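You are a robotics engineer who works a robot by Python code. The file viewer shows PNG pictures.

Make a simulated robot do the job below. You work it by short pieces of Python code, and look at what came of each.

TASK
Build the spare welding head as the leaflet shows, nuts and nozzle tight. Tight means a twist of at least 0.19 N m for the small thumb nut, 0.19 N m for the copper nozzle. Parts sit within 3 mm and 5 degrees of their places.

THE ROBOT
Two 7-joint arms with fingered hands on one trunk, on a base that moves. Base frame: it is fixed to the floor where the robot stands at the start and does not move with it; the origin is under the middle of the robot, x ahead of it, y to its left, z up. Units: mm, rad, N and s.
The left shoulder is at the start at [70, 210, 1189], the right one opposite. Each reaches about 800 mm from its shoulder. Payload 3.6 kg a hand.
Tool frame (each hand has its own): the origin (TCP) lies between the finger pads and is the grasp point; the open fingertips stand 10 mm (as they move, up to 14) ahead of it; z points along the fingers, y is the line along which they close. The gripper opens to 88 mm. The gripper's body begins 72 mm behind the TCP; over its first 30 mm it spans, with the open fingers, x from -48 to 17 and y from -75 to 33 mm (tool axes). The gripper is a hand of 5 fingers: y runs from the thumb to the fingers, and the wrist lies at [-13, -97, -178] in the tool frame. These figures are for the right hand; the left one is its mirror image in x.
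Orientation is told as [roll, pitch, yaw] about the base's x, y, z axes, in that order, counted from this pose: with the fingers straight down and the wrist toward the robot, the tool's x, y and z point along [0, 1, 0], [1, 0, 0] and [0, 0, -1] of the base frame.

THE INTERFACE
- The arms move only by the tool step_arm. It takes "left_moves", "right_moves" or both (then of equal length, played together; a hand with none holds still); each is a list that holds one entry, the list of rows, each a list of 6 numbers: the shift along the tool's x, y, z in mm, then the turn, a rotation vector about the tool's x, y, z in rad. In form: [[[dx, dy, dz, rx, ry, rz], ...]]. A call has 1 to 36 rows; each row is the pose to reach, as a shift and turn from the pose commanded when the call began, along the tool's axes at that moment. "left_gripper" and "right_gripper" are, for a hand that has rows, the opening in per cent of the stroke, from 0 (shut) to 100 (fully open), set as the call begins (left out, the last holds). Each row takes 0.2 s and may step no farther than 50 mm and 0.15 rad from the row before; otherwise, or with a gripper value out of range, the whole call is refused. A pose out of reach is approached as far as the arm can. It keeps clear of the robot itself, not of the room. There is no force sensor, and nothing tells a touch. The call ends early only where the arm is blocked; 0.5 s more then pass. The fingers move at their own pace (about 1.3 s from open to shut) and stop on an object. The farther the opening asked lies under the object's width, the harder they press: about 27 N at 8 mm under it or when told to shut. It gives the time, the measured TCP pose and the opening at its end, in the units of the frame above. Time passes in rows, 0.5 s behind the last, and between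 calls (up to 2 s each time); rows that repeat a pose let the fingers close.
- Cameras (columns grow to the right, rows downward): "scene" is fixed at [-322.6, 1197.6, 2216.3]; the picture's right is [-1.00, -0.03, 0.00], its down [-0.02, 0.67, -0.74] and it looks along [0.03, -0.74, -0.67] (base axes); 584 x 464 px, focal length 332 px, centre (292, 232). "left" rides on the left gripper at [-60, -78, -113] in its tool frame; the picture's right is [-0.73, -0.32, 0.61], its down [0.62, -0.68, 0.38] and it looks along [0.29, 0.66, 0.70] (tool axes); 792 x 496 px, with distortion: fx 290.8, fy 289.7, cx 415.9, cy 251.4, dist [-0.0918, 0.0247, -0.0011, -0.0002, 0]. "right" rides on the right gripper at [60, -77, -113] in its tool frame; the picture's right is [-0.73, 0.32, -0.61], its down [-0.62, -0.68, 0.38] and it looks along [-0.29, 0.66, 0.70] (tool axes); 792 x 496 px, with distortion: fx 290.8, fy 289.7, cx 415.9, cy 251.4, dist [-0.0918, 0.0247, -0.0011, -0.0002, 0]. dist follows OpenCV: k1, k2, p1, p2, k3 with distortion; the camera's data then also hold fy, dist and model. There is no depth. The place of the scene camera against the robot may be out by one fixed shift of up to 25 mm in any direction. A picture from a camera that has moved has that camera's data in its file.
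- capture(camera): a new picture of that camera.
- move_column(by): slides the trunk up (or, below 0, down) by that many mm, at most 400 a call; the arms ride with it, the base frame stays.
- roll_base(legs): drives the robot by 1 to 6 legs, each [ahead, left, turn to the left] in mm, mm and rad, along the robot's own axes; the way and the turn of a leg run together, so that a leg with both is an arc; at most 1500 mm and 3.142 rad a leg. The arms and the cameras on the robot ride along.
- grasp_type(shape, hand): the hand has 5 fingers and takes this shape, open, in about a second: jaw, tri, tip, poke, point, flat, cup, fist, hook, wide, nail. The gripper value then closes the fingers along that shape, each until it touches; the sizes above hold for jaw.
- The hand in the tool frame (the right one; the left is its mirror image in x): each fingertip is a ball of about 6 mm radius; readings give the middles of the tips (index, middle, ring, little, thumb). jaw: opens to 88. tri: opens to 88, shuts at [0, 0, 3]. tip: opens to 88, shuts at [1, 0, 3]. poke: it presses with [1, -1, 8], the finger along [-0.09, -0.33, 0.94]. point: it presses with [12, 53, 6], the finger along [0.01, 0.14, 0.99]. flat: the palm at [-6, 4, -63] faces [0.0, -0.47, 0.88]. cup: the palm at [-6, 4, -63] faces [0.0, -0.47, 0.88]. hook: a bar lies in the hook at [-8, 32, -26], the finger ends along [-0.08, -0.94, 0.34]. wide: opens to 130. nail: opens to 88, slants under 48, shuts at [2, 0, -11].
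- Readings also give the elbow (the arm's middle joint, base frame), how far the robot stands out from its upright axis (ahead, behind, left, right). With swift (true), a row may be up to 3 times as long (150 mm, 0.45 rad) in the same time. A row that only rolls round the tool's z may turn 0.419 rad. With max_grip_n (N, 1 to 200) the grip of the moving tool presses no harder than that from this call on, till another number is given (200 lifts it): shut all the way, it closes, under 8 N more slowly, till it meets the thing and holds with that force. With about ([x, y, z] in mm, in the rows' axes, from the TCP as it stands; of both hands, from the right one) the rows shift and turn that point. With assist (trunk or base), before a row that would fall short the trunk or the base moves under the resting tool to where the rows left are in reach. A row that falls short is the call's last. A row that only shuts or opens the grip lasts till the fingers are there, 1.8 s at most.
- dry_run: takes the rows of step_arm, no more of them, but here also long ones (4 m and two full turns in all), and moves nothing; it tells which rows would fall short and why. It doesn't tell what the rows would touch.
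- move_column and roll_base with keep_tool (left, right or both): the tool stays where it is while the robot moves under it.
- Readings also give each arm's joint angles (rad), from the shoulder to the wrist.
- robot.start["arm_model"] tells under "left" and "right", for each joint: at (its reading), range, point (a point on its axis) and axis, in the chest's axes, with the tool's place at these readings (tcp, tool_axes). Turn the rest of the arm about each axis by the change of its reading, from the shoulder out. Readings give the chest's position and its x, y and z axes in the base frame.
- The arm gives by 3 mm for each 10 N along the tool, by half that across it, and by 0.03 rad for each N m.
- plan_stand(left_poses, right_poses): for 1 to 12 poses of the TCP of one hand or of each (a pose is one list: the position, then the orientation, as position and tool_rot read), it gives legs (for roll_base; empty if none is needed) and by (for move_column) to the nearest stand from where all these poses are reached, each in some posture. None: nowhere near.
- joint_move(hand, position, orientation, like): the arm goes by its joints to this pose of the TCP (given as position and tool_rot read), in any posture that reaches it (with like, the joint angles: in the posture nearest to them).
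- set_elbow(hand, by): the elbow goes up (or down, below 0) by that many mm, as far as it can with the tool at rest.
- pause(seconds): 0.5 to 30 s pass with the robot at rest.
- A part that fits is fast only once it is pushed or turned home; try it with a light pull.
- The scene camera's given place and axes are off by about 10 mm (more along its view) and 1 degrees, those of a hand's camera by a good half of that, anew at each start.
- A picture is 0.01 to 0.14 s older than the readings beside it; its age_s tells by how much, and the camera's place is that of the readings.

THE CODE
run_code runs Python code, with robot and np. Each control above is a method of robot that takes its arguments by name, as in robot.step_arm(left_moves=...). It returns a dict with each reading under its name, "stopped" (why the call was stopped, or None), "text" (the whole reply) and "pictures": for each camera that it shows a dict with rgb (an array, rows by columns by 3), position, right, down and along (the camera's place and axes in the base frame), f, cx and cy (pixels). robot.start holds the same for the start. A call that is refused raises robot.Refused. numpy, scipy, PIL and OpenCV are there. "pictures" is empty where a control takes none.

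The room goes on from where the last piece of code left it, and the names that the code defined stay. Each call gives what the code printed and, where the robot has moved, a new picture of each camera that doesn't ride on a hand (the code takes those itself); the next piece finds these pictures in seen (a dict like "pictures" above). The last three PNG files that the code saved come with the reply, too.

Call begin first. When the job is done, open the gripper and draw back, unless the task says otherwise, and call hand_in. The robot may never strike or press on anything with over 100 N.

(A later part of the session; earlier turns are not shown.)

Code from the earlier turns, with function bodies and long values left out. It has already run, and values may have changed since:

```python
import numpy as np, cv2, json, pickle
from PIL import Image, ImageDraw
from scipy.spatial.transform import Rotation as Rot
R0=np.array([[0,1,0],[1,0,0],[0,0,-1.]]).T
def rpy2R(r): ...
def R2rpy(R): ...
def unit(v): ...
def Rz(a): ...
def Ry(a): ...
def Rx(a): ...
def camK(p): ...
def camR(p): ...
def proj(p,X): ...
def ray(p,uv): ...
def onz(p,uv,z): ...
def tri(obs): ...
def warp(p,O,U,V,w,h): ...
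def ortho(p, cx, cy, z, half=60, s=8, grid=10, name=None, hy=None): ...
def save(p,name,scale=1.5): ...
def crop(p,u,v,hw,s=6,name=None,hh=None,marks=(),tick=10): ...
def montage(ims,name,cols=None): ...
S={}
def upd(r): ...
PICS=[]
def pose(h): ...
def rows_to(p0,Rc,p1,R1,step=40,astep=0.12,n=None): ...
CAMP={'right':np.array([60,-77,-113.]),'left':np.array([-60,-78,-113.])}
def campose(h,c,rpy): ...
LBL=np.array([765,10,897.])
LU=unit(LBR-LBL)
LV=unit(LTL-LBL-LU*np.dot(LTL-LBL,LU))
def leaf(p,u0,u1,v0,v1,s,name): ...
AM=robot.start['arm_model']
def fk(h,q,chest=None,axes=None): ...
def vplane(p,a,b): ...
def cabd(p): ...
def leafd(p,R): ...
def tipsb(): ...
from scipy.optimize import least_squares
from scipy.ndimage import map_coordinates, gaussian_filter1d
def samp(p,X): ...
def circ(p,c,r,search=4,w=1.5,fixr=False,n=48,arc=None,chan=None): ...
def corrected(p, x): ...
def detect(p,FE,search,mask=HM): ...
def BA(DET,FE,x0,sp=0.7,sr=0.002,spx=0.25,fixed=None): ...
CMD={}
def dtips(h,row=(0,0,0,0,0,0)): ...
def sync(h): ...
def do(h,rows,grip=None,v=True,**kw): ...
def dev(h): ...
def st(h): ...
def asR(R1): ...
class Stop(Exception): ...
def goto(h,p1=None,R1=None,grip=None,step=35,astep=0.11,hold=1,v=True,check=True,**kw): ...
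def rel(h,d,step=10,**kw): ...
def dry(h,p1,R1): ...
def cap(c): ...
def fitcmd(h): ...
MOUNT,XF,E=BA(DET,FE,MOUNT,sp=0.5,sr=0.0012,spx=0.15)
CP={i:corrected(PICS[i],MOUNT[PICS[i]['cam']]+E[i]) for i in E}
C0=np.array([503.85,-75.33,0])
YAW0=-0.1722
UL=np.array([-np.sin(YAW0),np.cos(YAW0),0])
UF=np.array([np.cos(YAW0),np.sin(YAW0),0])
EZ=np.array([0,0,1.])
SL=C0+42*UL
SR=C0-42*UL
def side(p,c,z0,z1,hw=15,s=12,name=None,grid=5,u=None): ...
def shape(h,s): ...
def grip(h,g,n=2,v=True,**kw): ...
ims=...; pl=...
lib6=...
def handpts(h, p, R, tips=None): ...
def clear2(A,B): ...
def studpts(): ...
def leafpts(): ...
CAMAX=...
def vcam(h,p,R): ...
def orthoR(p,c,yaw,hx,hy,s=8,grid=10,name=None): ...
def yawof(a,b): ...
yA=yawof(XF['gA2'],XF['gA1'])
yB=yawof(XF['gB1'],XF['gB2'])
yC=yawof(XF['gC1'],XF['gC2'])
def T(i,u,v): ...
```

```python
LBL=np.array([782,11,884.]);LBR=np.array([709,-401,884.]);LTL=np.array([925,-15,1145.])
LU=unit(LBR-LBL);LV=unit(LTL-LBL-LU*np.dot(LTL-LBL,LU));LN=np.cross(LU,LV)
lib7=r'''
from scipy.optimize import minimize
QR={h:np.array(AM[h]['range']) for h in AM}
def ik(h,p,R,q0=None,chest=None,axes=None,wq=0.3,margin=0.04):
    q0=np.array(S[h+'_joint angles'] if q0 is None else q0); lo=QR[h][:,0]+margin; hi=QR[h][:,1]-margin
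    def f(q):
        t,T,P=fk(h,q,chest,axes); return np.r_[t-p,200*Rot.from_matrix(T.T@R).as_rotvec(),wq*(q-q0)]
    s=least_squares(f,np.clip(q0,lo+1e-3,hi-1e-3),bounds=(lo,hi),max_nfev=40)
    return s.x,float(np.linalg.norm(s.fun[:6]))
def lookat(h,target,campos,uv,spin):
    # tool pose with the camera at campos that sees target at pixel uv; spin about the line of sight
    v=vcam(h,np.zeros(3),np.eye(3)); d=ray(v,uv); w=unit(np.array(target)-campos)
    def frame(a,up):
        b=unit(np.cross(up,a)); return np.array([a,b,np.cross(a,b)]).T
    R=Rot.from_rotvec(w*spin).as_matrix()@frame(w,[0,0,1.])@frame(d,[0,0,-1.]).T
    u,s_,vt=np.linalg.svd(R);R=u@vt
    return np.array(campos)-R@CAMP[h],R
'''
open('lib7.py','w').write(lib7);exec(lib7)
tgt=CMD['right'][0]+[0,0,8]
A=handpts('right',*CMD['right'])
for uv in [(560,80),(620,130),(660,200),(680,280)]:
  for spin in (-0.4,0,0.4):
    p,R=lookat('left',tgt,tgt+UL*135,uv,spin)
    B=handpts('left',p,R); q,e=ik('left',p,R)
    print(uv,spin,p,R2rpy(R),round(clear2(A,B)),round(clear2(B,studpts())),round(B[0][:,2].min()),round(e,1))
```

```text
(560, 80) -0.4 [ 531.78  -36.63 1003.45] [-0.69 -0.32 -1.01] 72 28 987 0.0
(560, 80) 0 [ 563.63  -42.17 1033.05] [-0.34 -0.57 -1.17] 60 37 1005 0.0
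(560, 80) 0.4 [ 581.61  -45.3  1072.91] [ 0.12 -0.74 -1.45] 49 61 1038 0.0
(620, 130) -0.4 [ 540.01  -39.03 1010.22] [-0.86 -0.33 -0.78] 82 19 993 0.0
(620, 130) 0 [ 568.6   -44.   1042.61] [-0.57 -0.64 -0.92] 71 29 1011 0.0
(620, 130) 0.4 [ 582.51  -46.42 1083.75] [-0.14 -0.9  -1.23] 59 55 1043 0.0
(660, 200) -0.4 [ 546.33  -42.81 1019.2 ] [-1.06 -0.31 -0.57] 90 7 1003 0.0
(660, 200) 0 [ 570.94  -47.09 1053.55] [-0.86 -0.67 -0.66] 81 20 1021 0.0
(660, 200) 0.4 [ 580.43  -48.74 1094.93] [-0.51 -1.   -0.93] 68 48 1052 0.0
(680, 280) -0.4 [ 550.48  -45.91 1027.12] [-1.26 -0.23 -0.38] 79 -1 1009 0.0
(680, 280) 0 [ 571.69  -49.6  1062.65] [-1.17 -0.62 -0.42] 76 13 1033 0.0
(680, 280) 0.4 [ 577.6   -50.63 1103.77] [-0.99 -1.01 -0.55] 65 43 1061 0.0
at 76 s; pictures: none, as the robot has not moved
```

```python
def column(by):
    upd(robot.move_column(by=by))
    for h in ('left','right'): CMD[h]=fitcmd(h)
def pathclear(h,p1,R1,obs,n=20):
    p0,Rc=CMD[h]; rv=Rot.from_matrix(Rc.T@asR(R1)).as_rotvec()
    return [round(min(clear2(handpts(h,p0+(np.array(p1)-p0)*k/n,Rc@Rot.from_rotvec(rv*k/n).as_matrix()),o) for k in range(n+1))) for o in obs]
column(70)
tgt=CMD['right'][0]+[0,0,8]
p,R=lookat('left',tgt,tgt+UL*125,(600,110),0)
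c=pathclear('left',p,R,[handpts('right',*CMD['right']),studpts(),leafpts()]);print(c)
assert min(c)>25
goto('left',p,R)
def toolview(pc,h,hw=50,z0=-70,z1=20,s=6,x=0):
    p,R=pose(h); w=int(2*hw*s);hh=int((z1-z0)*s)
    im=Image.fromarray(warp(pc,p+R@[x,hw,z0],-R[:,1]/s,R[:,2]/s,w,hh));d=ImageDraw.Draw(im,'RGBA')
    for z in range(z0,z1+1,10): d.line([(0,(z-z0)*s),(w,(z-z0)*s)],fill=(0,255,255,60));d.text((1,(z-z0)*s),str(z),fill=(255,0,0,255))
    for y in range(-hw,hw+1,10): d.line([((hw-y)*s,0),((hw-y)*s,hh)],fill=(0,255,255,60));d.text(((hw-y)*s,0),str(y),fill=(255,0,0,255))
    d.text((40,20),str(S[h+'_opening']),fill=(255,0,0,255))
    return im
ims=[]
for g in (66,61,57,54,45,20):
    grip('right',g,n=3)
    pl=cap('left'); ims.append(toolview(pl,'right'))
montage(ims,'m.png',3);save(pl,'left.png')
```

```text
left cmd-meas [-0.97 -0.06  1.12] [ 0.53 -0.81 -0.39] rms 0.5210078974596764
right cmd-meas [-0.69  0.22 -0.69] [-0.94 -4.86 -0.75] rms 0.4921447237564325
[62, 56, 241]
t=80 l p=[565.4, -52.0, 1111.5] r=[-0.483, -0.618, -1.01] dev=[0.3, -1.0, 0.4] [2, 2, 0] open=87.8 q=[1.11, -0.13, -1.3, 0.74, 2.36, -0.56, -1.04]
open 58.9 [[0.2, 35.1, -4.4], [-8.2, -3.3, -38.7], [-20.9, -5.5, -47.3], [-30.3, -6.9, -52.0], [-0.6, -37.2, -4.4]] dev [ 0.2 -0.6 -0.9]
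open 54.1 [[-0.6, 32.2, -6.7], [-6.7, -4.1, -38.9], [-20.9, -5.5, -47.3], [-30.3, -6.9, -52.0], [0.5, -33.3, -7.9]] dev [ 0.3 -0.5 -0.9]
open 53.5 [[0.0, 28.1, -8.4], [-7.0, -2.6, -46.0], [-21.3, -6.1, -51.3], [-30.0, -6.0, -55.6], [0.9, -28.4, -8.4]] dev [ 0.3 -0.5 -0.9]
open 46.7 [[-0.2, 28.9, -10.6], [-7.3, -4.4, -40.9], [-21.8, -5.3, -47.3], [-29.8, -7.1, -51.8], [-0.2, -30.2, -10.9]] dev [ 0.3 -0.5 -0.9]
open 40.4 [[0.3, 25.9, -10.9], [-7.2, -3.2, -39.7], [-21.3, -5.5, -46.5], [-31.2, -7.2, -52.1], [-0.7, -25.7, -11.8]] dev [ 0.3 -0.5 -0.9]
open 18.1 [[2.1, 15.1, -11.2], [-7.2, -3.2, -39.7], [-20.7, -4.7, -46.0], [-29.8, -7.6, -52.9], [2.0, -15.9, -12.5]] dev [ 0.3 -0.5 -0.9]
at 88 s; pictures: scene, m.png, left.png
```

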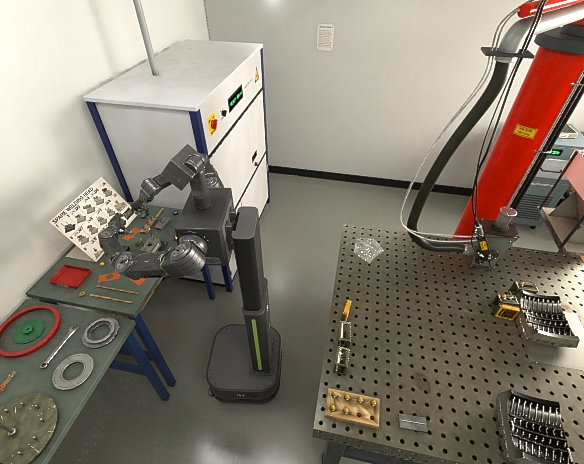

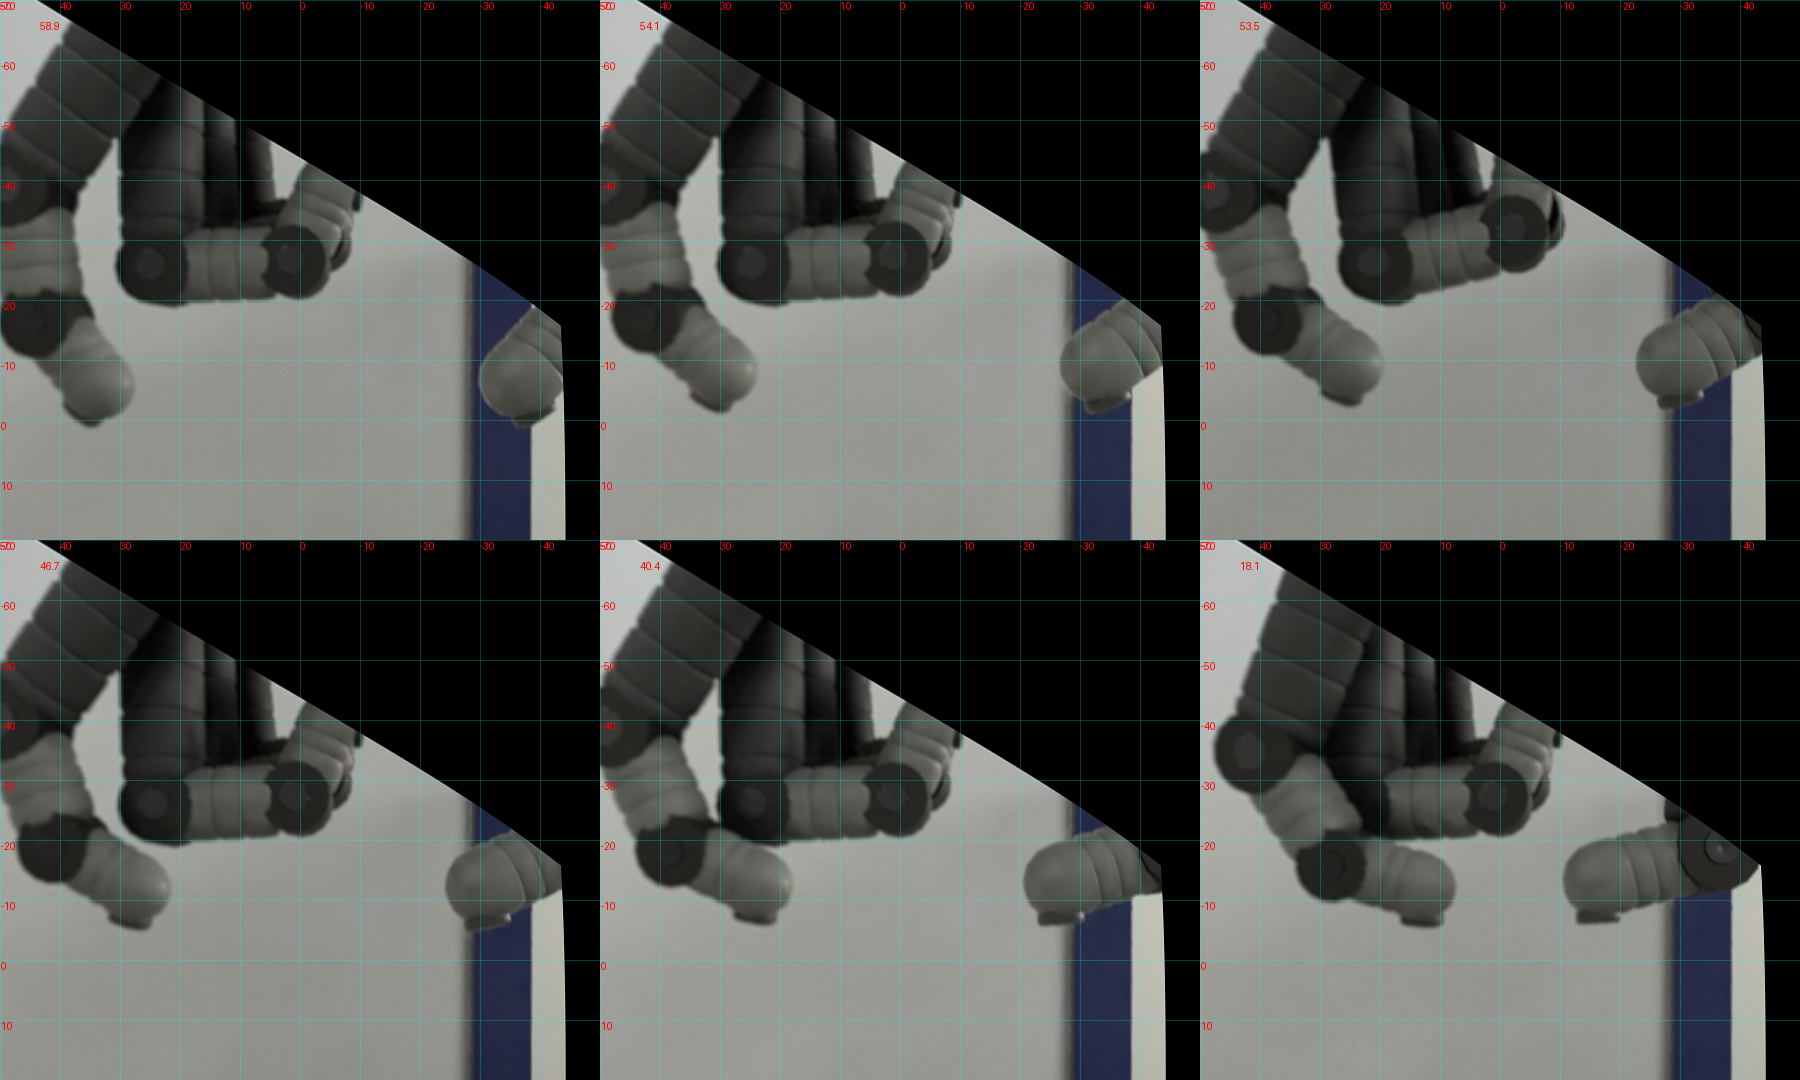

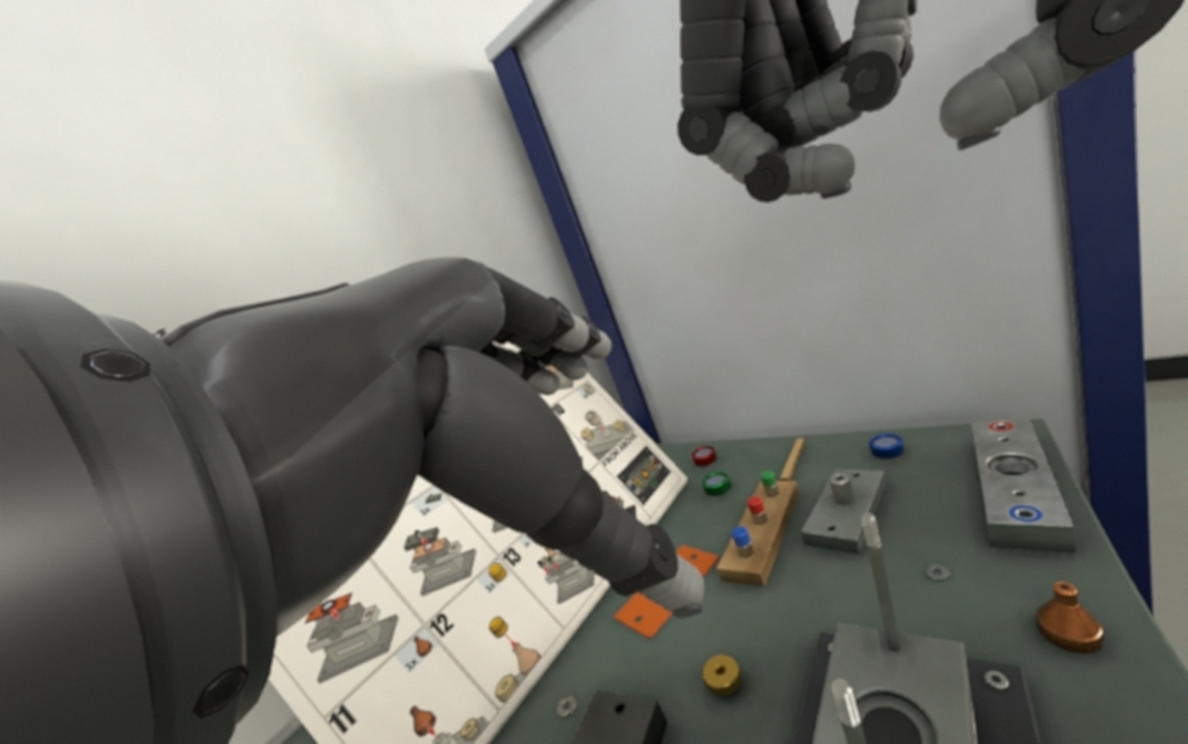

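```python
goto('left',[520,200,1200],[-0.5,-0.3,-1.0])
goto('left',[470,420,1170],[0,-0.1,-0.4])
# true camera mount in the tool frame
CM={}
for h in ('left','right'):
    ps=[p for p in PICS if p['cam']==h]
    t=np.mean([p['R'].T@(p['position0']-p['tcp']) for p in ps],0)
    Rm=Rot.from_matrix(np.array([p['R'].T@np.array([p['right0'],p['down0'],p['along0']]).T for p in ps])).mean().as_matrix()
    print(h,t,Rm.T, np.std([p['R'].T@(p['position0']-p['tcp']) for p in ps],0))
    CM[h]=(t+Rm@MOUNT[h][3:],Rm@Rot.from_rotvec(MOUNT[h][:3]).as_matrix())
lib8=r'''
def toolof(p):
    t,Rm=CM[p['cam']]; Rc=camR(p).T; R=Rc@Rm.T; return p['position']-R@t,R
def m_rect(hx,hy,t,step=2.5,inset=3):
    P=[];N=[]
    for s in (1,-1):
        for y in np.arange(-hy+inset,hy-inset+.01,step): P.append((s*hx,y,0));N.append((s,0,0))
        for x in np.arange(-hx+inset,hx-inset+.01,step): P.append((x,s*hy,0));N.append((0,s,0))
    return np.array(P,float),np.array(N,float),np.full(len(P),float(t))
def m_circ(x,y,r,t,hole=True,n=None,z=0):
    n=n or max(20,int(2*np.pi*r/2)); th=np.linspace(0,2*np.pi,n,endpoint=False); D=np.c_[np.cos(th),np.sin(th),0*th]
    return np.array([x,y,z])+r*D,(-D if hole else D),np.full(n,float(t))
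def model(*parts):
    # parts: ((P,N,t),chan) ; chan rises along N (None: any edge)
    return dict(P=np.vstack([a[0] for a,c in parts]),N=np.vstack([a[1] for a,c in parts]),T=np.concatenate([a[2] for a,c in parts]),
                C=np.vstack([np.tile(np.zeros(3) if c is None else unit(c),(len(a[0]),1)) for a,c in parts]),G=np.concatenate([np.full(len(a[0]),k) for k,(a,c) in enumerate(parts)]))
def edgepts(p,M,c,R):
    X=M['P']@R.T+c; N=M['N']@R.T; up=R[:,2]
    facing=((p['position']-X)*N).sum(1)>0; above=(p['position']-c)@up>0
    return X-np.outer(M['T']*(facing==above),up),N
def findedges(p,M,c,R,wpx,gmin,mask=None):
    X,N=edgepts(p,M,c,R); Tn=np.cross(R[:,2],N)
    uv=proj(p,X); tv=proj(p,X+0.05*Tn)-uv; nv=proj(p,X+0.05*N)-uv
    n=np.c_[-tv[:,1],tv[:,0]]; n/=np.linalg.norm(n,axis=1)[:,None]+1e-12; n*=np.sign((n*nv).sum(1))[:,None]
    ss=np.arange(-wpx-1.5,wpx+1.51,0.25); Q=uv[:,None]+n[:,None]*ss[None,:,None]
    if 'f32' not in p: p['f32']=p['rgb'].astype(np.float32)
    I=np.stack([map_coordinates(p['f32'][...,k],[Q[...,1],Q[...,0]],order=1,mode='nearest') for k in range(3)],-1)
    D=gaussian_filter1d(I,2.4,axis=1,order=1,mode='nearest')*4
    anyc=(np.abs(M['C']).sum(1)==0)
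    g=np.where(anyc[:,None],np.linalg.norm(D,axis=2),np.maximum((D*M['C'][:,None]).sum(2),0))
    inner=np.abs(ss)<=wpx; k=(g*inner*np.exp(-0.5*(ss/(1.5*wpx))**2)).argmax(1); gm=g[np.arange(len(g)),k]
    wgt=np.maximum(g-0.6*gm[:,None],0)*(np.abs(ss[None]-ss[k][:,None])<=1.8)
    off=(wgt*ss).sum(1)/(wgt.sum(1)+1e-9)
    cc=(X-p['position'])@camR(p).T
    ok=(gm>gmin)&(np.abs(ss[k])<wpx-0.1)&(uv[:,0]>4)&(uv[:,0]<787)&(uv[:,1]>4)&(uv[:,1]<491)&(np.hypot(cc[:,0],cc[:,1])<1.9*cc[:,2])
    if mask is not None:
        ok&=mask[np.clip(uv[:,1],0,495).astype(int),np.clip(uv[:,0],0,791).astype(int)]==0
    return uv+n*off[:,None],n,ok
def fitpose(ps,M,c,R,sig=(5,5,0.01,1e-4,1e-4,0.1),ws=(6,3,2,1.5),gmin=8,masks=None,v=True,bias=True):
    if isinstance(ps,dict): ps=[ps]
    c0=np.array(c,float);R0_=np.array(R);x=np.zeros(7);sig=np.r_[sig,0.5 if bias else 1e-3]
    def P(x): return c0+x[:3],Rot.from_rotvec(x[3:6]).as_matrix()@R0_
    for w in ws:
        obs=[findedges(p,M,*P(x),w,gmin,None if masks is None else masks[j]) for j,p in enumerate(ps)]
        def f(y):
            x=y*sig; c,R=P(x)
            return np.concatenate([((((proj(p,edgepts(p,M,c,R)[0])-e)*n).sum(1)+x[6])[ok])/0.3 for p,(e,n,ok) in zip(ps,obs)]+[y*1.0])
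        nobs=sum(ok.sum() for e,n,ok in obs)
        def rho(z):
            a=(w/2.0)**2; out=np.stack([a*np.log1p(z/a),1/(1+z/a),-1/a/(1+z/a)**2]); out[0,nobs:]=z[nobs:]; out[1,nobs:]=1; out[2,nobs:]=0; return out
        s=least_squares(f,x/sig,loss=rho,x_scale='jac',max_nfev=30,diff_step=None); x=s.x*sig
    c,R=P(x); r=s.fun[:nobs]*0.3
    info=dict(n=int(nobs),inl=int((np.abs(r)<0.5).sum()),med=round(float(np.median(np.abs(r))),2) if nobs else -1,bias=round(float(x[6]),2))
    if v: print('fit',np.round(c,2),'rpy',np.round(Rot.from_matrix(R).as_euler('xyz'),4).tolist(),'d',np.round(x[:3],2),info)
    return c,R,info
def overlay(p,items,center=None,hw=110,s=4,name=None,hh=None):
    # items: list of (M,c,R) or arrays of 3D points
    U=[proj(p,edgepts(p,*it)[0] if isinstance(it,tuple) else it) for it in items]
    if center is None: center=U[0].mean(0)
    elif len(center)==3: center=proj(p,center)[0]
    hh=hh or hw
    im=crop(p,center[0],center[1],hw,s=s,tick=0,hh=hh); d=ImageDraw.Draw(im)
    for k,uv in enumerate(U):
        col=[(0,255,0),(255,0,255),(0,255,255),(255,255,0)][k%4]
        for u,v in uv:
            x=(u-center[0]+hw)*s;y=(v-center[1]+hh)*s; d.ellipse([x-1,y-1,x+1,y+1],fill=col)
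    if name: im.save(name)
    return im
def gasketM(t=1.5):
    ch=[-1,0.2,1]
    return model((m_rect(24,52,t),ch),(m_circ(0,0,17.75,t),ch),(m_circ(0,42,3.55,t),ch),(m_circ(0,-42,3.55,t),ch))
'''
open('lib8.py','w').write(lib8);exec(lib8)
for t in (0.8,1.5,2.2):
    print(t)
    for nm,yw,ii in (('gA',yA,(1,10,12,21,22,25,26,28,29,30)),('gC',yC,(3,5,7,8,10,11,22))):
        fitpose([CP[i] for i in ii],gasketM(t),XF[nm]+[0,0,t/2],Rz(yw),sig=(3,3,3,1e-4,1e-4,0.05),ws=(3,2,1.5))
```

```text
t=91 l p=[520.8, 199.4, 1200.1] r=[-0.498, -0.299, -0.997] dev=[0.8, -0.6, 0.1] [2, -1, 4] open=87.8 q=[1.48, 0.7, -1.6, 1.61, 2.3, -0.66, -0.41]
t=93 l p=[470.0, 420.6, 1169.8] r=[0.001, -0.1, -0.396] dev=[0.0, 0.6, -0.2] [1, 0, 4] open=87.8 q=[1.99, 1.28, -2.13, 2.28, 1.02, -0.79, 0.84]
left [ -59.95  -78.07 -112.67] [[-0.73 -0.32  0.61]
 [ 0.62 -0.68  0.38]
 [ 0.29  0.66  0.7 ]] [0.71 0.73 0.73]
right [  58.77  -76.61 -112.57] [[-0.73  0.32 -0.61]
 [-0.62 -0.68  0.38]
 [-0.29  0.66  0.7 ]] [0.83 0.75 0.88]
0.8
fit [526.77 113.31 881.33] rpy [-0.0, 0.0, 0.988] d [ 0.06  0.01 -0.15] {'n': 2012, 'inl': 1921, 'med': 0.08, 'bias': 0.01}
fit [ 679.75 -217.9   880.7 ] rpy [0.0, 0.0, -0.394] d [ 0.2  -0.03 -0.2 ] {'n': 1462, 'inl': 1432, 'med': 0.08, 'bias': 0.01}
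1.5
fit [526.77 113.31 881.66] rpy [-0.0, 0.0, 0.9879] d [ 0.06  0.   -0.17] {'n': 2012, 'inl': 1891, 'med': 0.13, 'bias': -0.1}
fit [ 679.76 -217.92  881.01] rpy [0.0, 0.0, -0.3942] d [ 0.21 -0.05 -0.25] {'n': 1462, 'inl': 1418, 'med': 0.1, 'bias': -0.11}
2.2
fit [526.78 113.31 881.95] rpy [-0.0, 0.0, 0.9876] d [ 0.07  0.   -0.23] {'n': 2012, 'inl': 1838, 'med': 0.19, 'bias': -0.19}
fit [ 679.78 -217.95  881.31] rpy [0.0, 0.0, -0.3942] d [ 0.22 -0.07 -0.29] {'n': 1462, 'inl': 1409, 'med': 0.13, 'bias': -0.24}
at 93 s; pictures: scene
```

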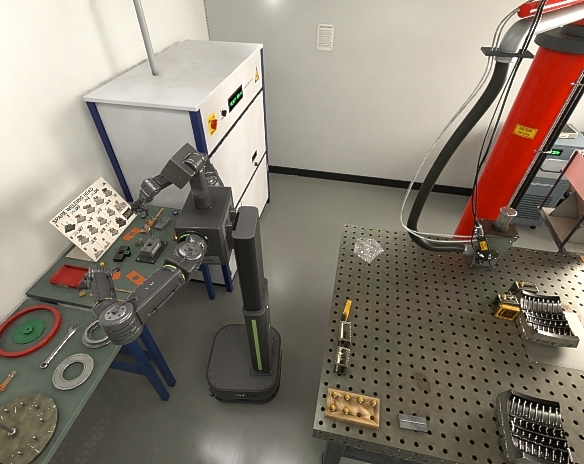

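```python
def armpts(h,q=None,chest=None,axes=None):
    t,T,P=fk(h,S[h+'_joint angles'] if q is None else q,chest,axes)
    e,w=P[3],P[5]
    L=[e+(w-e)*k for k in np.linspace(0,1,8)]+[P[6]]
    return np.array(L),np.array([70,55,45,42,42,42,48,55,52.])
def clr(h,p=None,R=None):
    if p is None: p,R=CMD[h]; q=None
    else: R=asR(R); q,e=ik(h,p,R)
    A=armpts(h,q);H=handpts(h,p,R);o='left' if h=='right' else 'right'
    O=[np.concatenate(z) for z in zip(handpts(o,*CMD[o]),armpts(o))]
    return dict(arm_stud=round(clear2(A,studpts())),hand_stud=round(clear2(H,studpts())),leaf=round(min(clear2(H,leafpts()),clear2(A,leafpts()))),other=round(min(clear2(H,O),clear2(A,O))),cab=round(min(min(cabd(a)-r for a,r in zip(*X)) for X in (A,H))),**({} if q is None else dict(ik=round(e,1),q=np.round(q,2).tolist())))
GM=gasketM(0.9)
gA=np.array([526.77,113.31,881.3]);yA=0.988
R=rpy2R([0,0,yA]); pk=gA-R@[-14,-1.3,0]; pk[2]=875.3
for dz in (200,100,40,0): print(clr('right',pk+EZ*dz,R))
goto('right',[480,40,1120],[0,0,0.5],grip=54,max_grip_n=5)
goto('right',pk+EZ*170,R);print(clr('right'))
goto('right',pk+EZ*70,R,step=25);print(clr('right'))
p=cap('right');save(p,'right.png')
c,Rg,info=fitpose(p,GM,gA,Rz(yA))
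```

```text
{'arm_stud': 154, 'hand_stud': 140, 'leaf': 310, 'other': 232, 'cab': 209, 'ik': 0.0, 'q': [1.13, 0.74, -1.36, 1.79, 1.22, -0.91, 0.03]}
{'arm_stud': 74, 'hand_stud': 80, 'leaf': 263, 'other': 266, 'cab': 225, 'ik': 0.0, 'q': [1.03, 0.68, -1.49, 1.61, 1.15, -0.68, -0.03]}
{'arm_stud': 46, 'hand_stud': 42, 'leaf': 243, 'other': 299, 'cab': 244, 'ik': 0.0, 'q': [0.96, 0.6, -1.54, 1.44, 1.16, -0.56, -0.12]}
{'arm_stud': 25, 'hand_stud': 22, 'leaf': 238, 'other': 314, 'cab': 260, 'ik': 0.0, 'q': [0.89, 0.54, -1.53, 1.3, 1.21, -0.49, -0.23]}
t=96 r p=[479.7, 39.1, 1120.2] r=[0.004, 0.001, 0.497] dev=[-0.3, -0.9, 0.2] [3, 3, -3] open=47.9 q=[1.22, 1.04, -1.4, 2.15, 0.96, -1.03, 0.71] cab=207
t=97 r p=[515.5, 123.3, 1047.7] r=[0.001, -0.004, 0.987] dev=[-0.3, 1.2, 2.4] [4, -1, -1] open=47.9 q=[1.17, 0.74, -1.49, 1.76, 1.21, -0.79, 0.06] cab=282
{'arm_stud': 133, 'hand_stud': 119, 'leaf': 295, 'other': 239, 'cab': 212}
t=99 r p=[516.3, 123.2, 944.8] r=[0.002, -0.004, 0.988] dev=[0.5, 1.1, -0.5] [4, -1, 0] open=47.9 q=[1.02, 0.64, -1.56, 1.54, 1.15, -0.6, -0.04] cab=301
{'arm_stud': 59, 'hand_stud': 64, 'leaf': 252, 'other': 282, 'cab': 236}
fit [526.02 113.23 881.3 ] rpy [0.0, 0.0, 0.9883] d [-0.75 -0.08 -0.  ] {'n': 156, 'inl': 145, 'med': 0.05, 'bias': -0.11}
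at 99 s; pictures: scene, right.png
```

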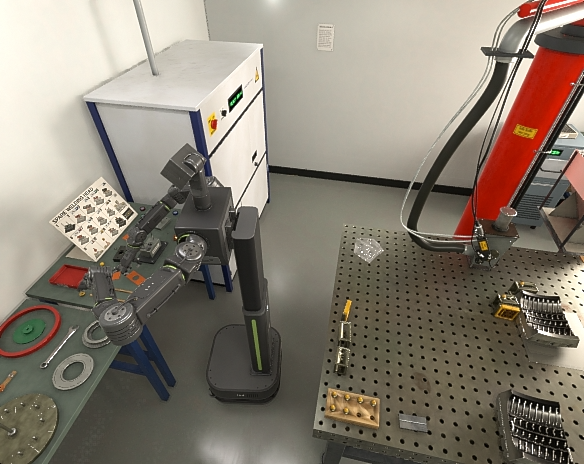

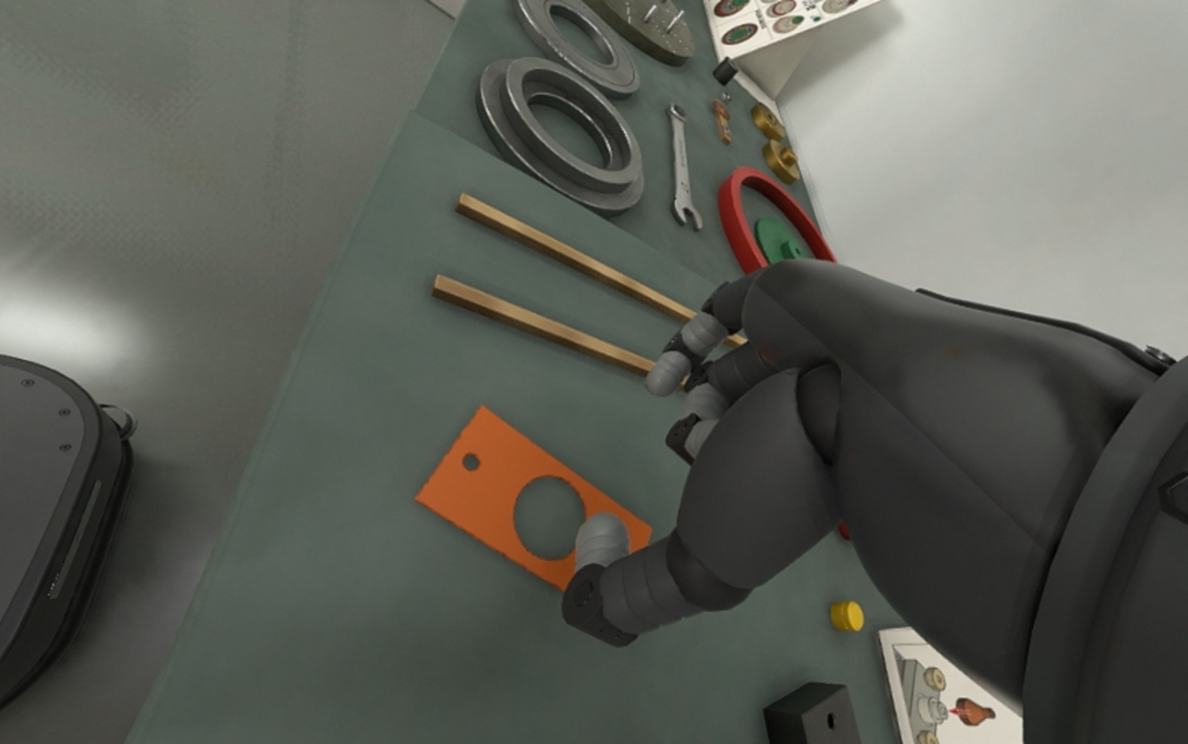

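```python
def findwatch(h,tgt,azs,dists,els,other,uvs=((560,100),(600,150),(620,220),(620,300)),spins=(-0.5,0,0.5,1.0),zmin=925,show=8,extra=()):
    out=[]
    for az in azs:
      for d in dists:
        for el in els:
          cpos=np.array(tgt)+d*np.array([np.cos(az)*np.cos(el),np.sin(az)*np.cos(el),np.sin(el)])
          for uv in uvs:
            for sp in spins:
                p,R=lookat(h,tgt,cpos,uv,sp); H=handpts(h,p,R)
                if (H[0][:,2]-H[1]).min()<zmin: continue
                c=min([clear2(H,o) for o in other]+[clear2(H,studpts()),clear2(H,leafpts())]+[clear2(H,o) for o in extra])
                if c<25: continue
                q,e=ik(h,p,R,margin=0.12)
                if e>0.5: continue
                A=armpts(h,q); c2=min([clear2(A,o) for o in other]+[clear2(A,studpts())])
                if c2<30 or (A[0][:,2]-A[1]).min()<zmin: continue
                out.append((min(c,c2),az,d,el,uv,sp,p,R,q))
    out.sort(key=lambda o:-o[0])
    for k,o in enumerate(out[:show]): print(k,round(o[0]),o[1:6],o[6],R2rpy(o[7]),o[8])
    return out
def body(h,p,R):
    q,e=ik(h,p,asR(R)); return [np.concatenate(z) for z in zip(handpts(h,p,asR(R)),armpts(h,q))]
W=findwatch('left',pk+EZ*5,[2.3,2.56],[200,240],[0.45,0.6],[body('right',pk,R),body('right',pk+EZ*100,R)])
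```

```text
0 70 (2.56, 240, 0.6, (560, 100), 0.5) [477.01 274.   948.46] [ 0.36 -0.21 -0.47] [ 1.23  0.49 -2.12  1.9  -0.01 -1.24  1.54]
1 65 (2.3, 240, 0.6, (560, 100), 0.5) [517.37 278.86 948.46] [ 0.36 -0.21 -0.73] [ 1.19  0.61 -2.    1.79 -0.06 -0.84  1.29]
2 63 (2.56, 240, 0.6, (600, 150), 0.5) [483.86 265.43 957.35] [ 0.26 -0.38 -0.43] [ 1.12  0.56 -2.04  1.9  -0.25 -1.21  1.64]
3 57 (2.3, 240, 0.6, (600, 150), 0.5) [521.78 268.82 957.35] [ 0.26 -0.38 -0.69] [ 1.11  0.66 -1.94  1.78 -0.31 -0.77  1.51]
4 50 (2.56, 240, 0.6, (620, 220), 0.5) [491.94 248.13 970.09] [ 0.16 -0.55 -0.45] [ 1.07  0.59 -2.02  1.88 -0.5  -1.13  1.81]
5 46 (2.56, 240, 0.45, (560, 100), 1.0) [483.71 259.38 976.99] [ 0.81 -0.32 -0.84] [ 0.89  0.56 -1.84  1.9  -0.52 -1.29  1.02]
6 45 (2.3, 240, 0.6, (620, 220), 0.5) [525.14 250.03 970.09] [ 0.16 -0.55 -0.71] [ 1.01  0.69 -1.84  1.74 -0.64 -0.64  1.77]
7 41 (2.56, 240, 0.45, (600, 150), 1.0) [484.92 247.43 984.41] [ 0.75 -0.49 -0.89] [ 0.99  0.57 -1.98  1.89 -0.66 -1.25  1.29]
at 99 s; pictures: none, as the robot has not moved
```

```python
w=W[0]
goto('left',w[6]+[0,30,110],w[7]);goto('left',w[6]+[0,0,10],w[7],step=25)
goto('right',pk+EZ*25,step=20);print(clr('right'))
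goto('right',pk+EZ*6,step=8,hold=2)
def look(h='right',tgt=None,hwl=60,hwr=100,items=(),name='m.png'):
    o='left' if h=='right' else 'right'
    pr=cap(h);pl=cap(o); t=CMD[h][0] if tgt is None else tgt
    a=overlay(pr,list(items),center=t,hw=hwr,s=400/hwr); b=overlay(pl,list(items),center=t,hw=hwl,s=400/hwl)
    montage([a,b],name); return pr,pl
pr,pl=look()
def intool(p,c,Rg):
    t,R=toolof(p); return R.T@(c-t), R.T@Rg
c,Rg,info=fitpose(pr,GM,gA,Rz(yA),sig=(3,3,3,.01,.01,.03),ws=(5,3,2,1.5)); print(intool(pr,c,Rg)[0], toolof(pr)[0]-CMD['right'][0])
c,Rg,info=fitpose(pl,GM,gA,Rz(yA),sig=(3,3,3,.01,.01,.03),ws=(5,3,2,1.5))
```

```text
t=101 l p=[476.6, 304.9, 1057.8] r=[0.357, -0.202, -0.463] dev=[-0.4, 0.9, -0.7] [3, 2, 5] open=87.8 q=[1.52, 0.67, -2.12, 2.21, 0.2, -1.29, 1.46]
t=102 l p=[476.9, 273.7, 956.1] r=[0.357, -0.2, -0.463] dev=[-0.1, -0.3, -2.4] [4, 4, 5] open=87.8 q=[1.28, 0.49, -2.15, 1.93, 0.02, -1.26, 1.57]
t=103 r p=[517.5, 122.5, 900.5] r=[0.001, -0.004, 0.988] dev=[1.7, 0.4, 0.2] [4, -1, 0] open=47.9 q=[0.96, 0.58, -1.58, 1.4, 1.18, -0.51, -0.13] cab=317
{'arm_stud': 36, 'hand_stud': 33, 'leaf': 241, 'other': 76, 'cab': 248}
t=104 r p=[518.3, 122.3, 880.8] r=[0.002, -0.004, 0.988] dev=[2.5, 0.2, -0.5] [4, -1, 0] open=47.9 q=[0.93, 0.56, -1.58, 1.34, 1.2, -0.48, -0.18] cab=327
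fit [527.05 112.56 880.08] rpy [0.0005, -0.0009, 0.9897] d [ 0.28 -0.75 -1.22] {'n': 117, 'inl': 113, 'med': 0.08, 'bias': -0.01}
[-14.27  -1.24   0.52] [ 0.01 -0.67 -0.68]
fit [527.58 112.61 880.88] rpy [-0.0022, 0.0011, 0.9888] d [ 0.81 -0.7  -0.42] {'n': 174, 'inl': 167, 'med': 0.11, 'bias': 0.06}
at 105 s; pictures: scene, m.png
```

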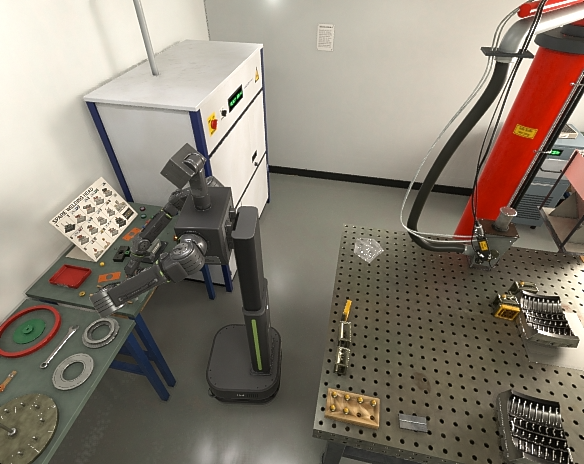

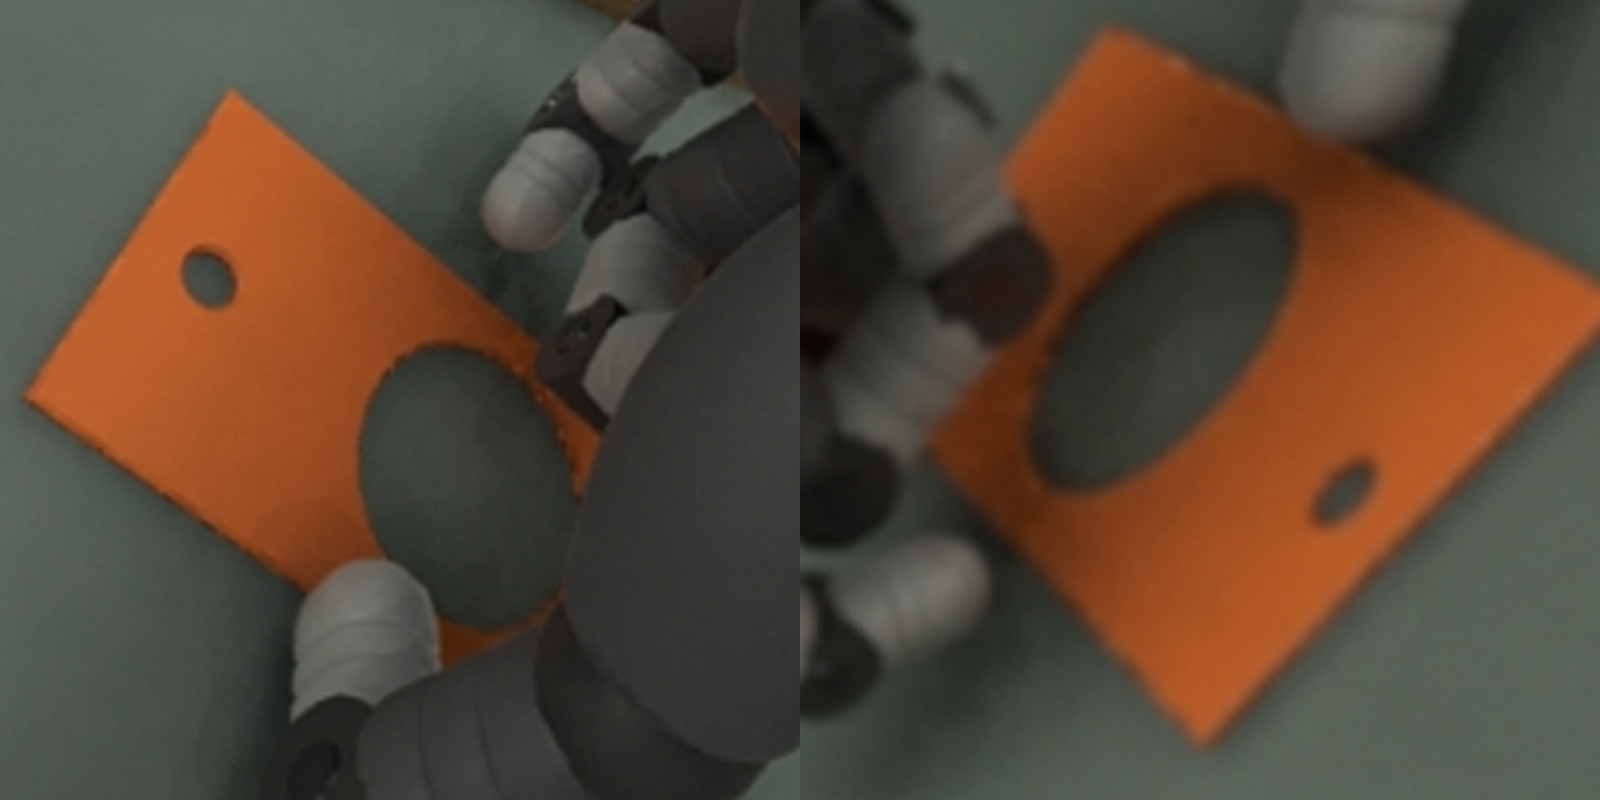

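```python
def gray(p): 
    if 'g' not in p: p['g']=cv2.cvtColor(p['rgb'],cv2.COLOR_RGB2GRAY).astype(np.float32)
    return p['g']
def tipuv(h,i,tips=None):
    t,Rm=CM[h]; v=dict(vcam(h,np.zeros(3),np.eye(3)),position=t,right=Rm[:,0],down=Rm[:,1],along=Rm[:,2])
    return proj(v,np.array(S[h+'_fingertips'] if tips is None else tips)[i])[0]
def ball(p,i,r=6.3):
    # centre of a fingertip ball in the picture, by its outline toward the gap
    h=p['cam'];t,R=toolof(p);X=t+R@p['tips'][i]; d=unit(X-p['position']); other=t+R@p['tips'][4 if i==0 else 0]
    a=unit((other-X)-d*np.dot(other-X,d)); b=np.cross(d,a); Rb=np.array([a,b,-np.cross(a,b)*-1]).T
    th=np.linspace(-1.3,1.3,30);D=np.c_[np.cos(th),np.sin(th),0*th]
    M=model(((r*D,D,0*th),None))
    c,_,info=fitpose(p,M,X,Rb,sig=(2,2,2,1e-5,1e-5,1e-5),ws=(4,2,1.5),v=False,gmin=5,bias=True)
    return R.T@(c-t),proj(p,c)[0]
def patchshift(a,b,uv,hw=11):
    u,v=int(uv[0]),int(uv[1]); A=gray(a)[v-hw:v+hw+1,u-hw:u+hw+1]; B=gray(b)[v-hw-6:v+hw+7,u-hw-6:u+hw+7]
    A=cv2.resize(A,None,fx=5,fy=5,interpolation=cv2.INTER_CUBIC);B=cv2.resize(B,None,fx=5,fy=5,interpolation=cv2.INTER_CUBIC)
    r=cv2.matchTemplate(B,A,cv2.TM_CCOEFF_NORMED); k=np.unravel_index(r.argmax(),r.shape); return np.array([k[1],k[0]])/5-6
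ref=pr
for dz in (3.5,1.5,1,1,1):
    rel('right',[0,0,-dz],step=2,hold=1,v=False)
    p=cap('right')
    c,Rg,info=fitpose(p,GM,gA,Rz(yA),sig=(3,3,3,.003,.003,.03),ws=(4,2,1.5),v=False)
    print(round(CMD['right'][0][2],1),'meas',S['right_position'][2],'gasket in tool',intool(p,c,Rg)[0],'idx',patchshift(ref,p,tipuv('right',0,ref['tips'])+[5,-6]),'th',patchshift(ref,p,tipuv('right',4,ref['tips'])+[0,12]),S['right_opening'],S['right_fingertips'][0],S['right_fingertips'][4])
pr,pl=look()
```

```text
877.8 meas 877.4 gasket in tool [-13.95  -0.83  -2.11] idx [0.2 0. ] th [0. 0.] 47.9 [-0.5, 29.4, -10.1] [0.1, -29.5, -10.3]
876.3 meas 878.0 gasket in tool [-13.86  -1.07  -3.41] idx [0.2 0. ] th [0. 0.] 47.9 [-0.5, 29.4, -10.1] [0.1, -29.5, -10.3]
875.3 meas 877.0 gasket in tool [-14.51  -0.76  -4.52] idx [0.2 0. ] th [0.4 0. ] 47.9 [-0.5, 29.4, -10.1] [0.1, -29.5, -10.3]
874.3 meas 876.8 gasket in tool [-14.4   -0.85  -4.71] idx [0.2 0. ] th [0. 0.] 47.7 [-0.5, 29.4, -10.1] [0.1, -29.5, -10.3]
873.3 meas 876.8 gasket in tool [-14.34  -0.89  -4.84] idx [0.4 0. ] th [-0.2 -0.2] 47.7 [0.1, 30.2, -11.6] [0.1, -29.5, -10.3]
at 107 s; pictures: scene, m.png
```

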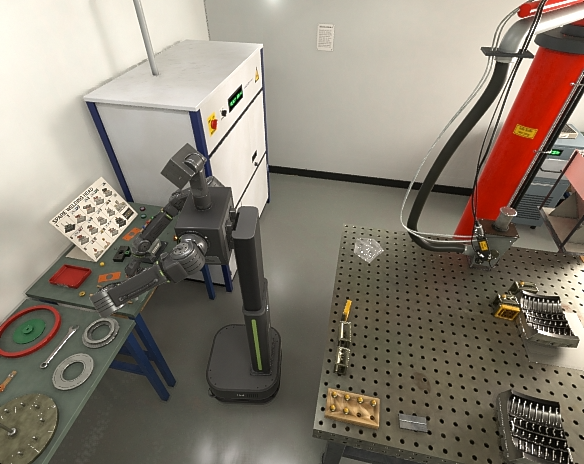

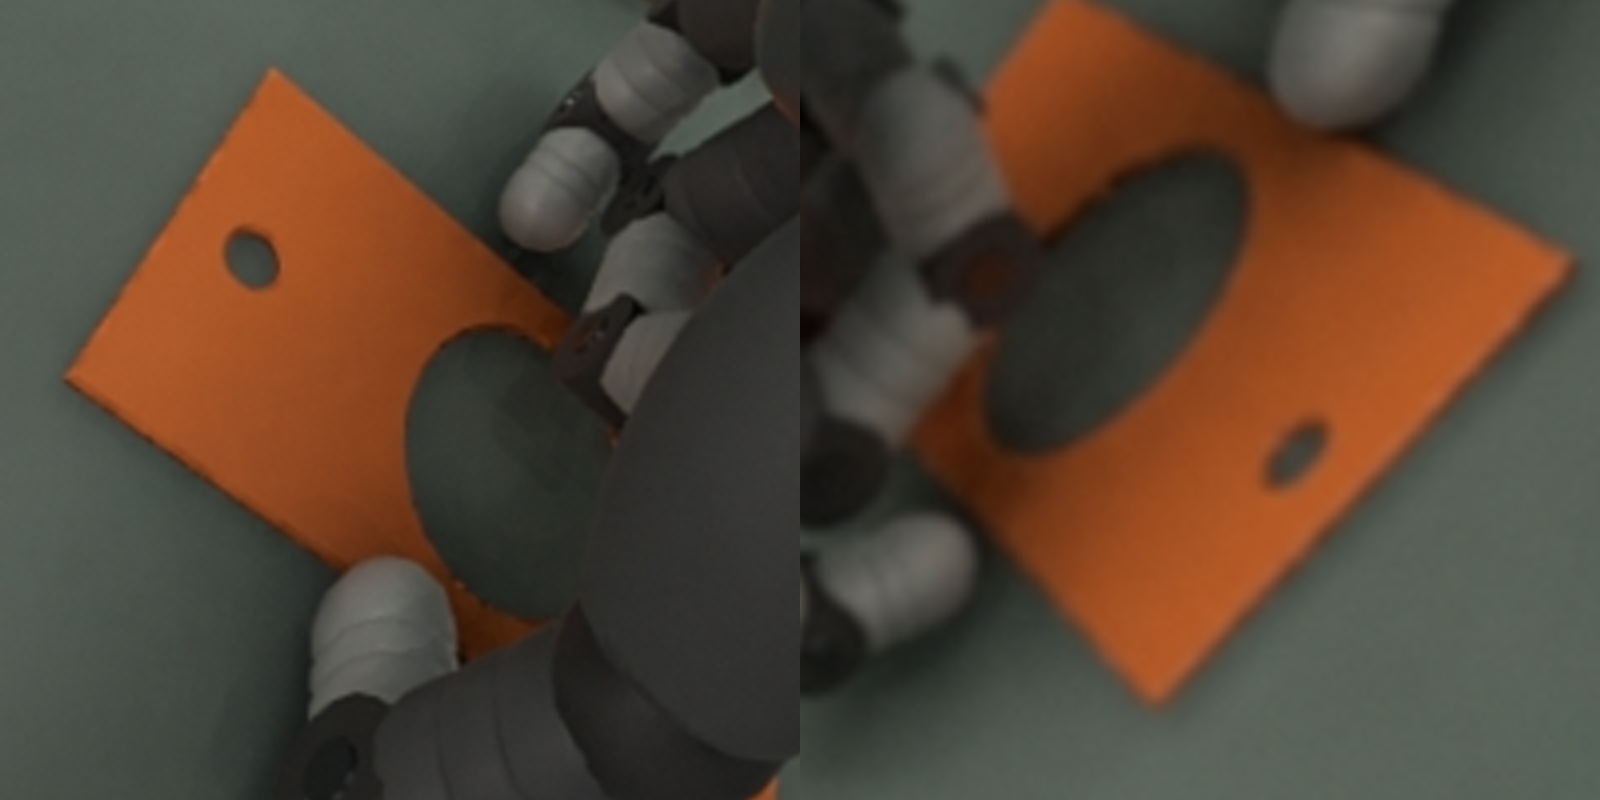

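```python
rel('right',[0,0,0.8],step=2,hold=0,v=False)
grip('right',0,n=8,max_grip_n=5)
def inhand(p,M,ct,Rt,sig=(3,3,3,.03,.03,.03),ws=(5,3,2,1.5),**kw):
    t,R=toolof(p); c,Rg,info=fitpose(p,M,t+R@ct,R@Rt,sig=sig,ws=ws,v=False,**kw)
    ct,Rt=intool(p,c,Rg); print('in tool',ct,'tilt',np.round(Rot.from_matrix(Rt@R0).as_rotvec(),4).tolist(),info); return ct,Rt,c,Rg
p=cap('right'); ct,Rt,c,Rg=inhand(p,GM,np.array([-14.3,-1,-4.7]),R0.T)
rel('right',[0,0,10],step=4,hold=1)
pr,pl=look(hwl=80); ct,Rt,c,Rg=inhand(pr,GM,ct,Rt);print(S['right_opening'])
```

```text
open 41.2 [[1.0, 25.8, -10.0], [-7.0, -3.5, -47.7], [-21.3, -5.2, -53.0], [-31.1, -6.7, -57.8], [1.0, -27.8, -11.2]] dev [-0.2  0.3  2.8]
in tool [-13.86   0.03  -4.95] tilt [0.0099, -0.0033, 0.0114] {'n': 109, 'inl': 105, 'med': 0.1, 'bias': -0.01}
t=111 r p=[516.7, 123.9, 885.0] r=[0.001, -0.004, 0.988] dev=[0.9, 1.8, 0.9] [4, -1, 0] open=41.2 q=[0.96, 0.56, -1.61, 1.35, 1.2, -0.47, -0.14] cab=324
in tool [-13.74   0.21  -4.87] tilt [0.0225, -0.0008, 0.0132] {'n': 108, 'inl': 103, 'med': 0.09, 'bias': 0.03}
41.2
at 111 s; pictures: scene, m.png
```

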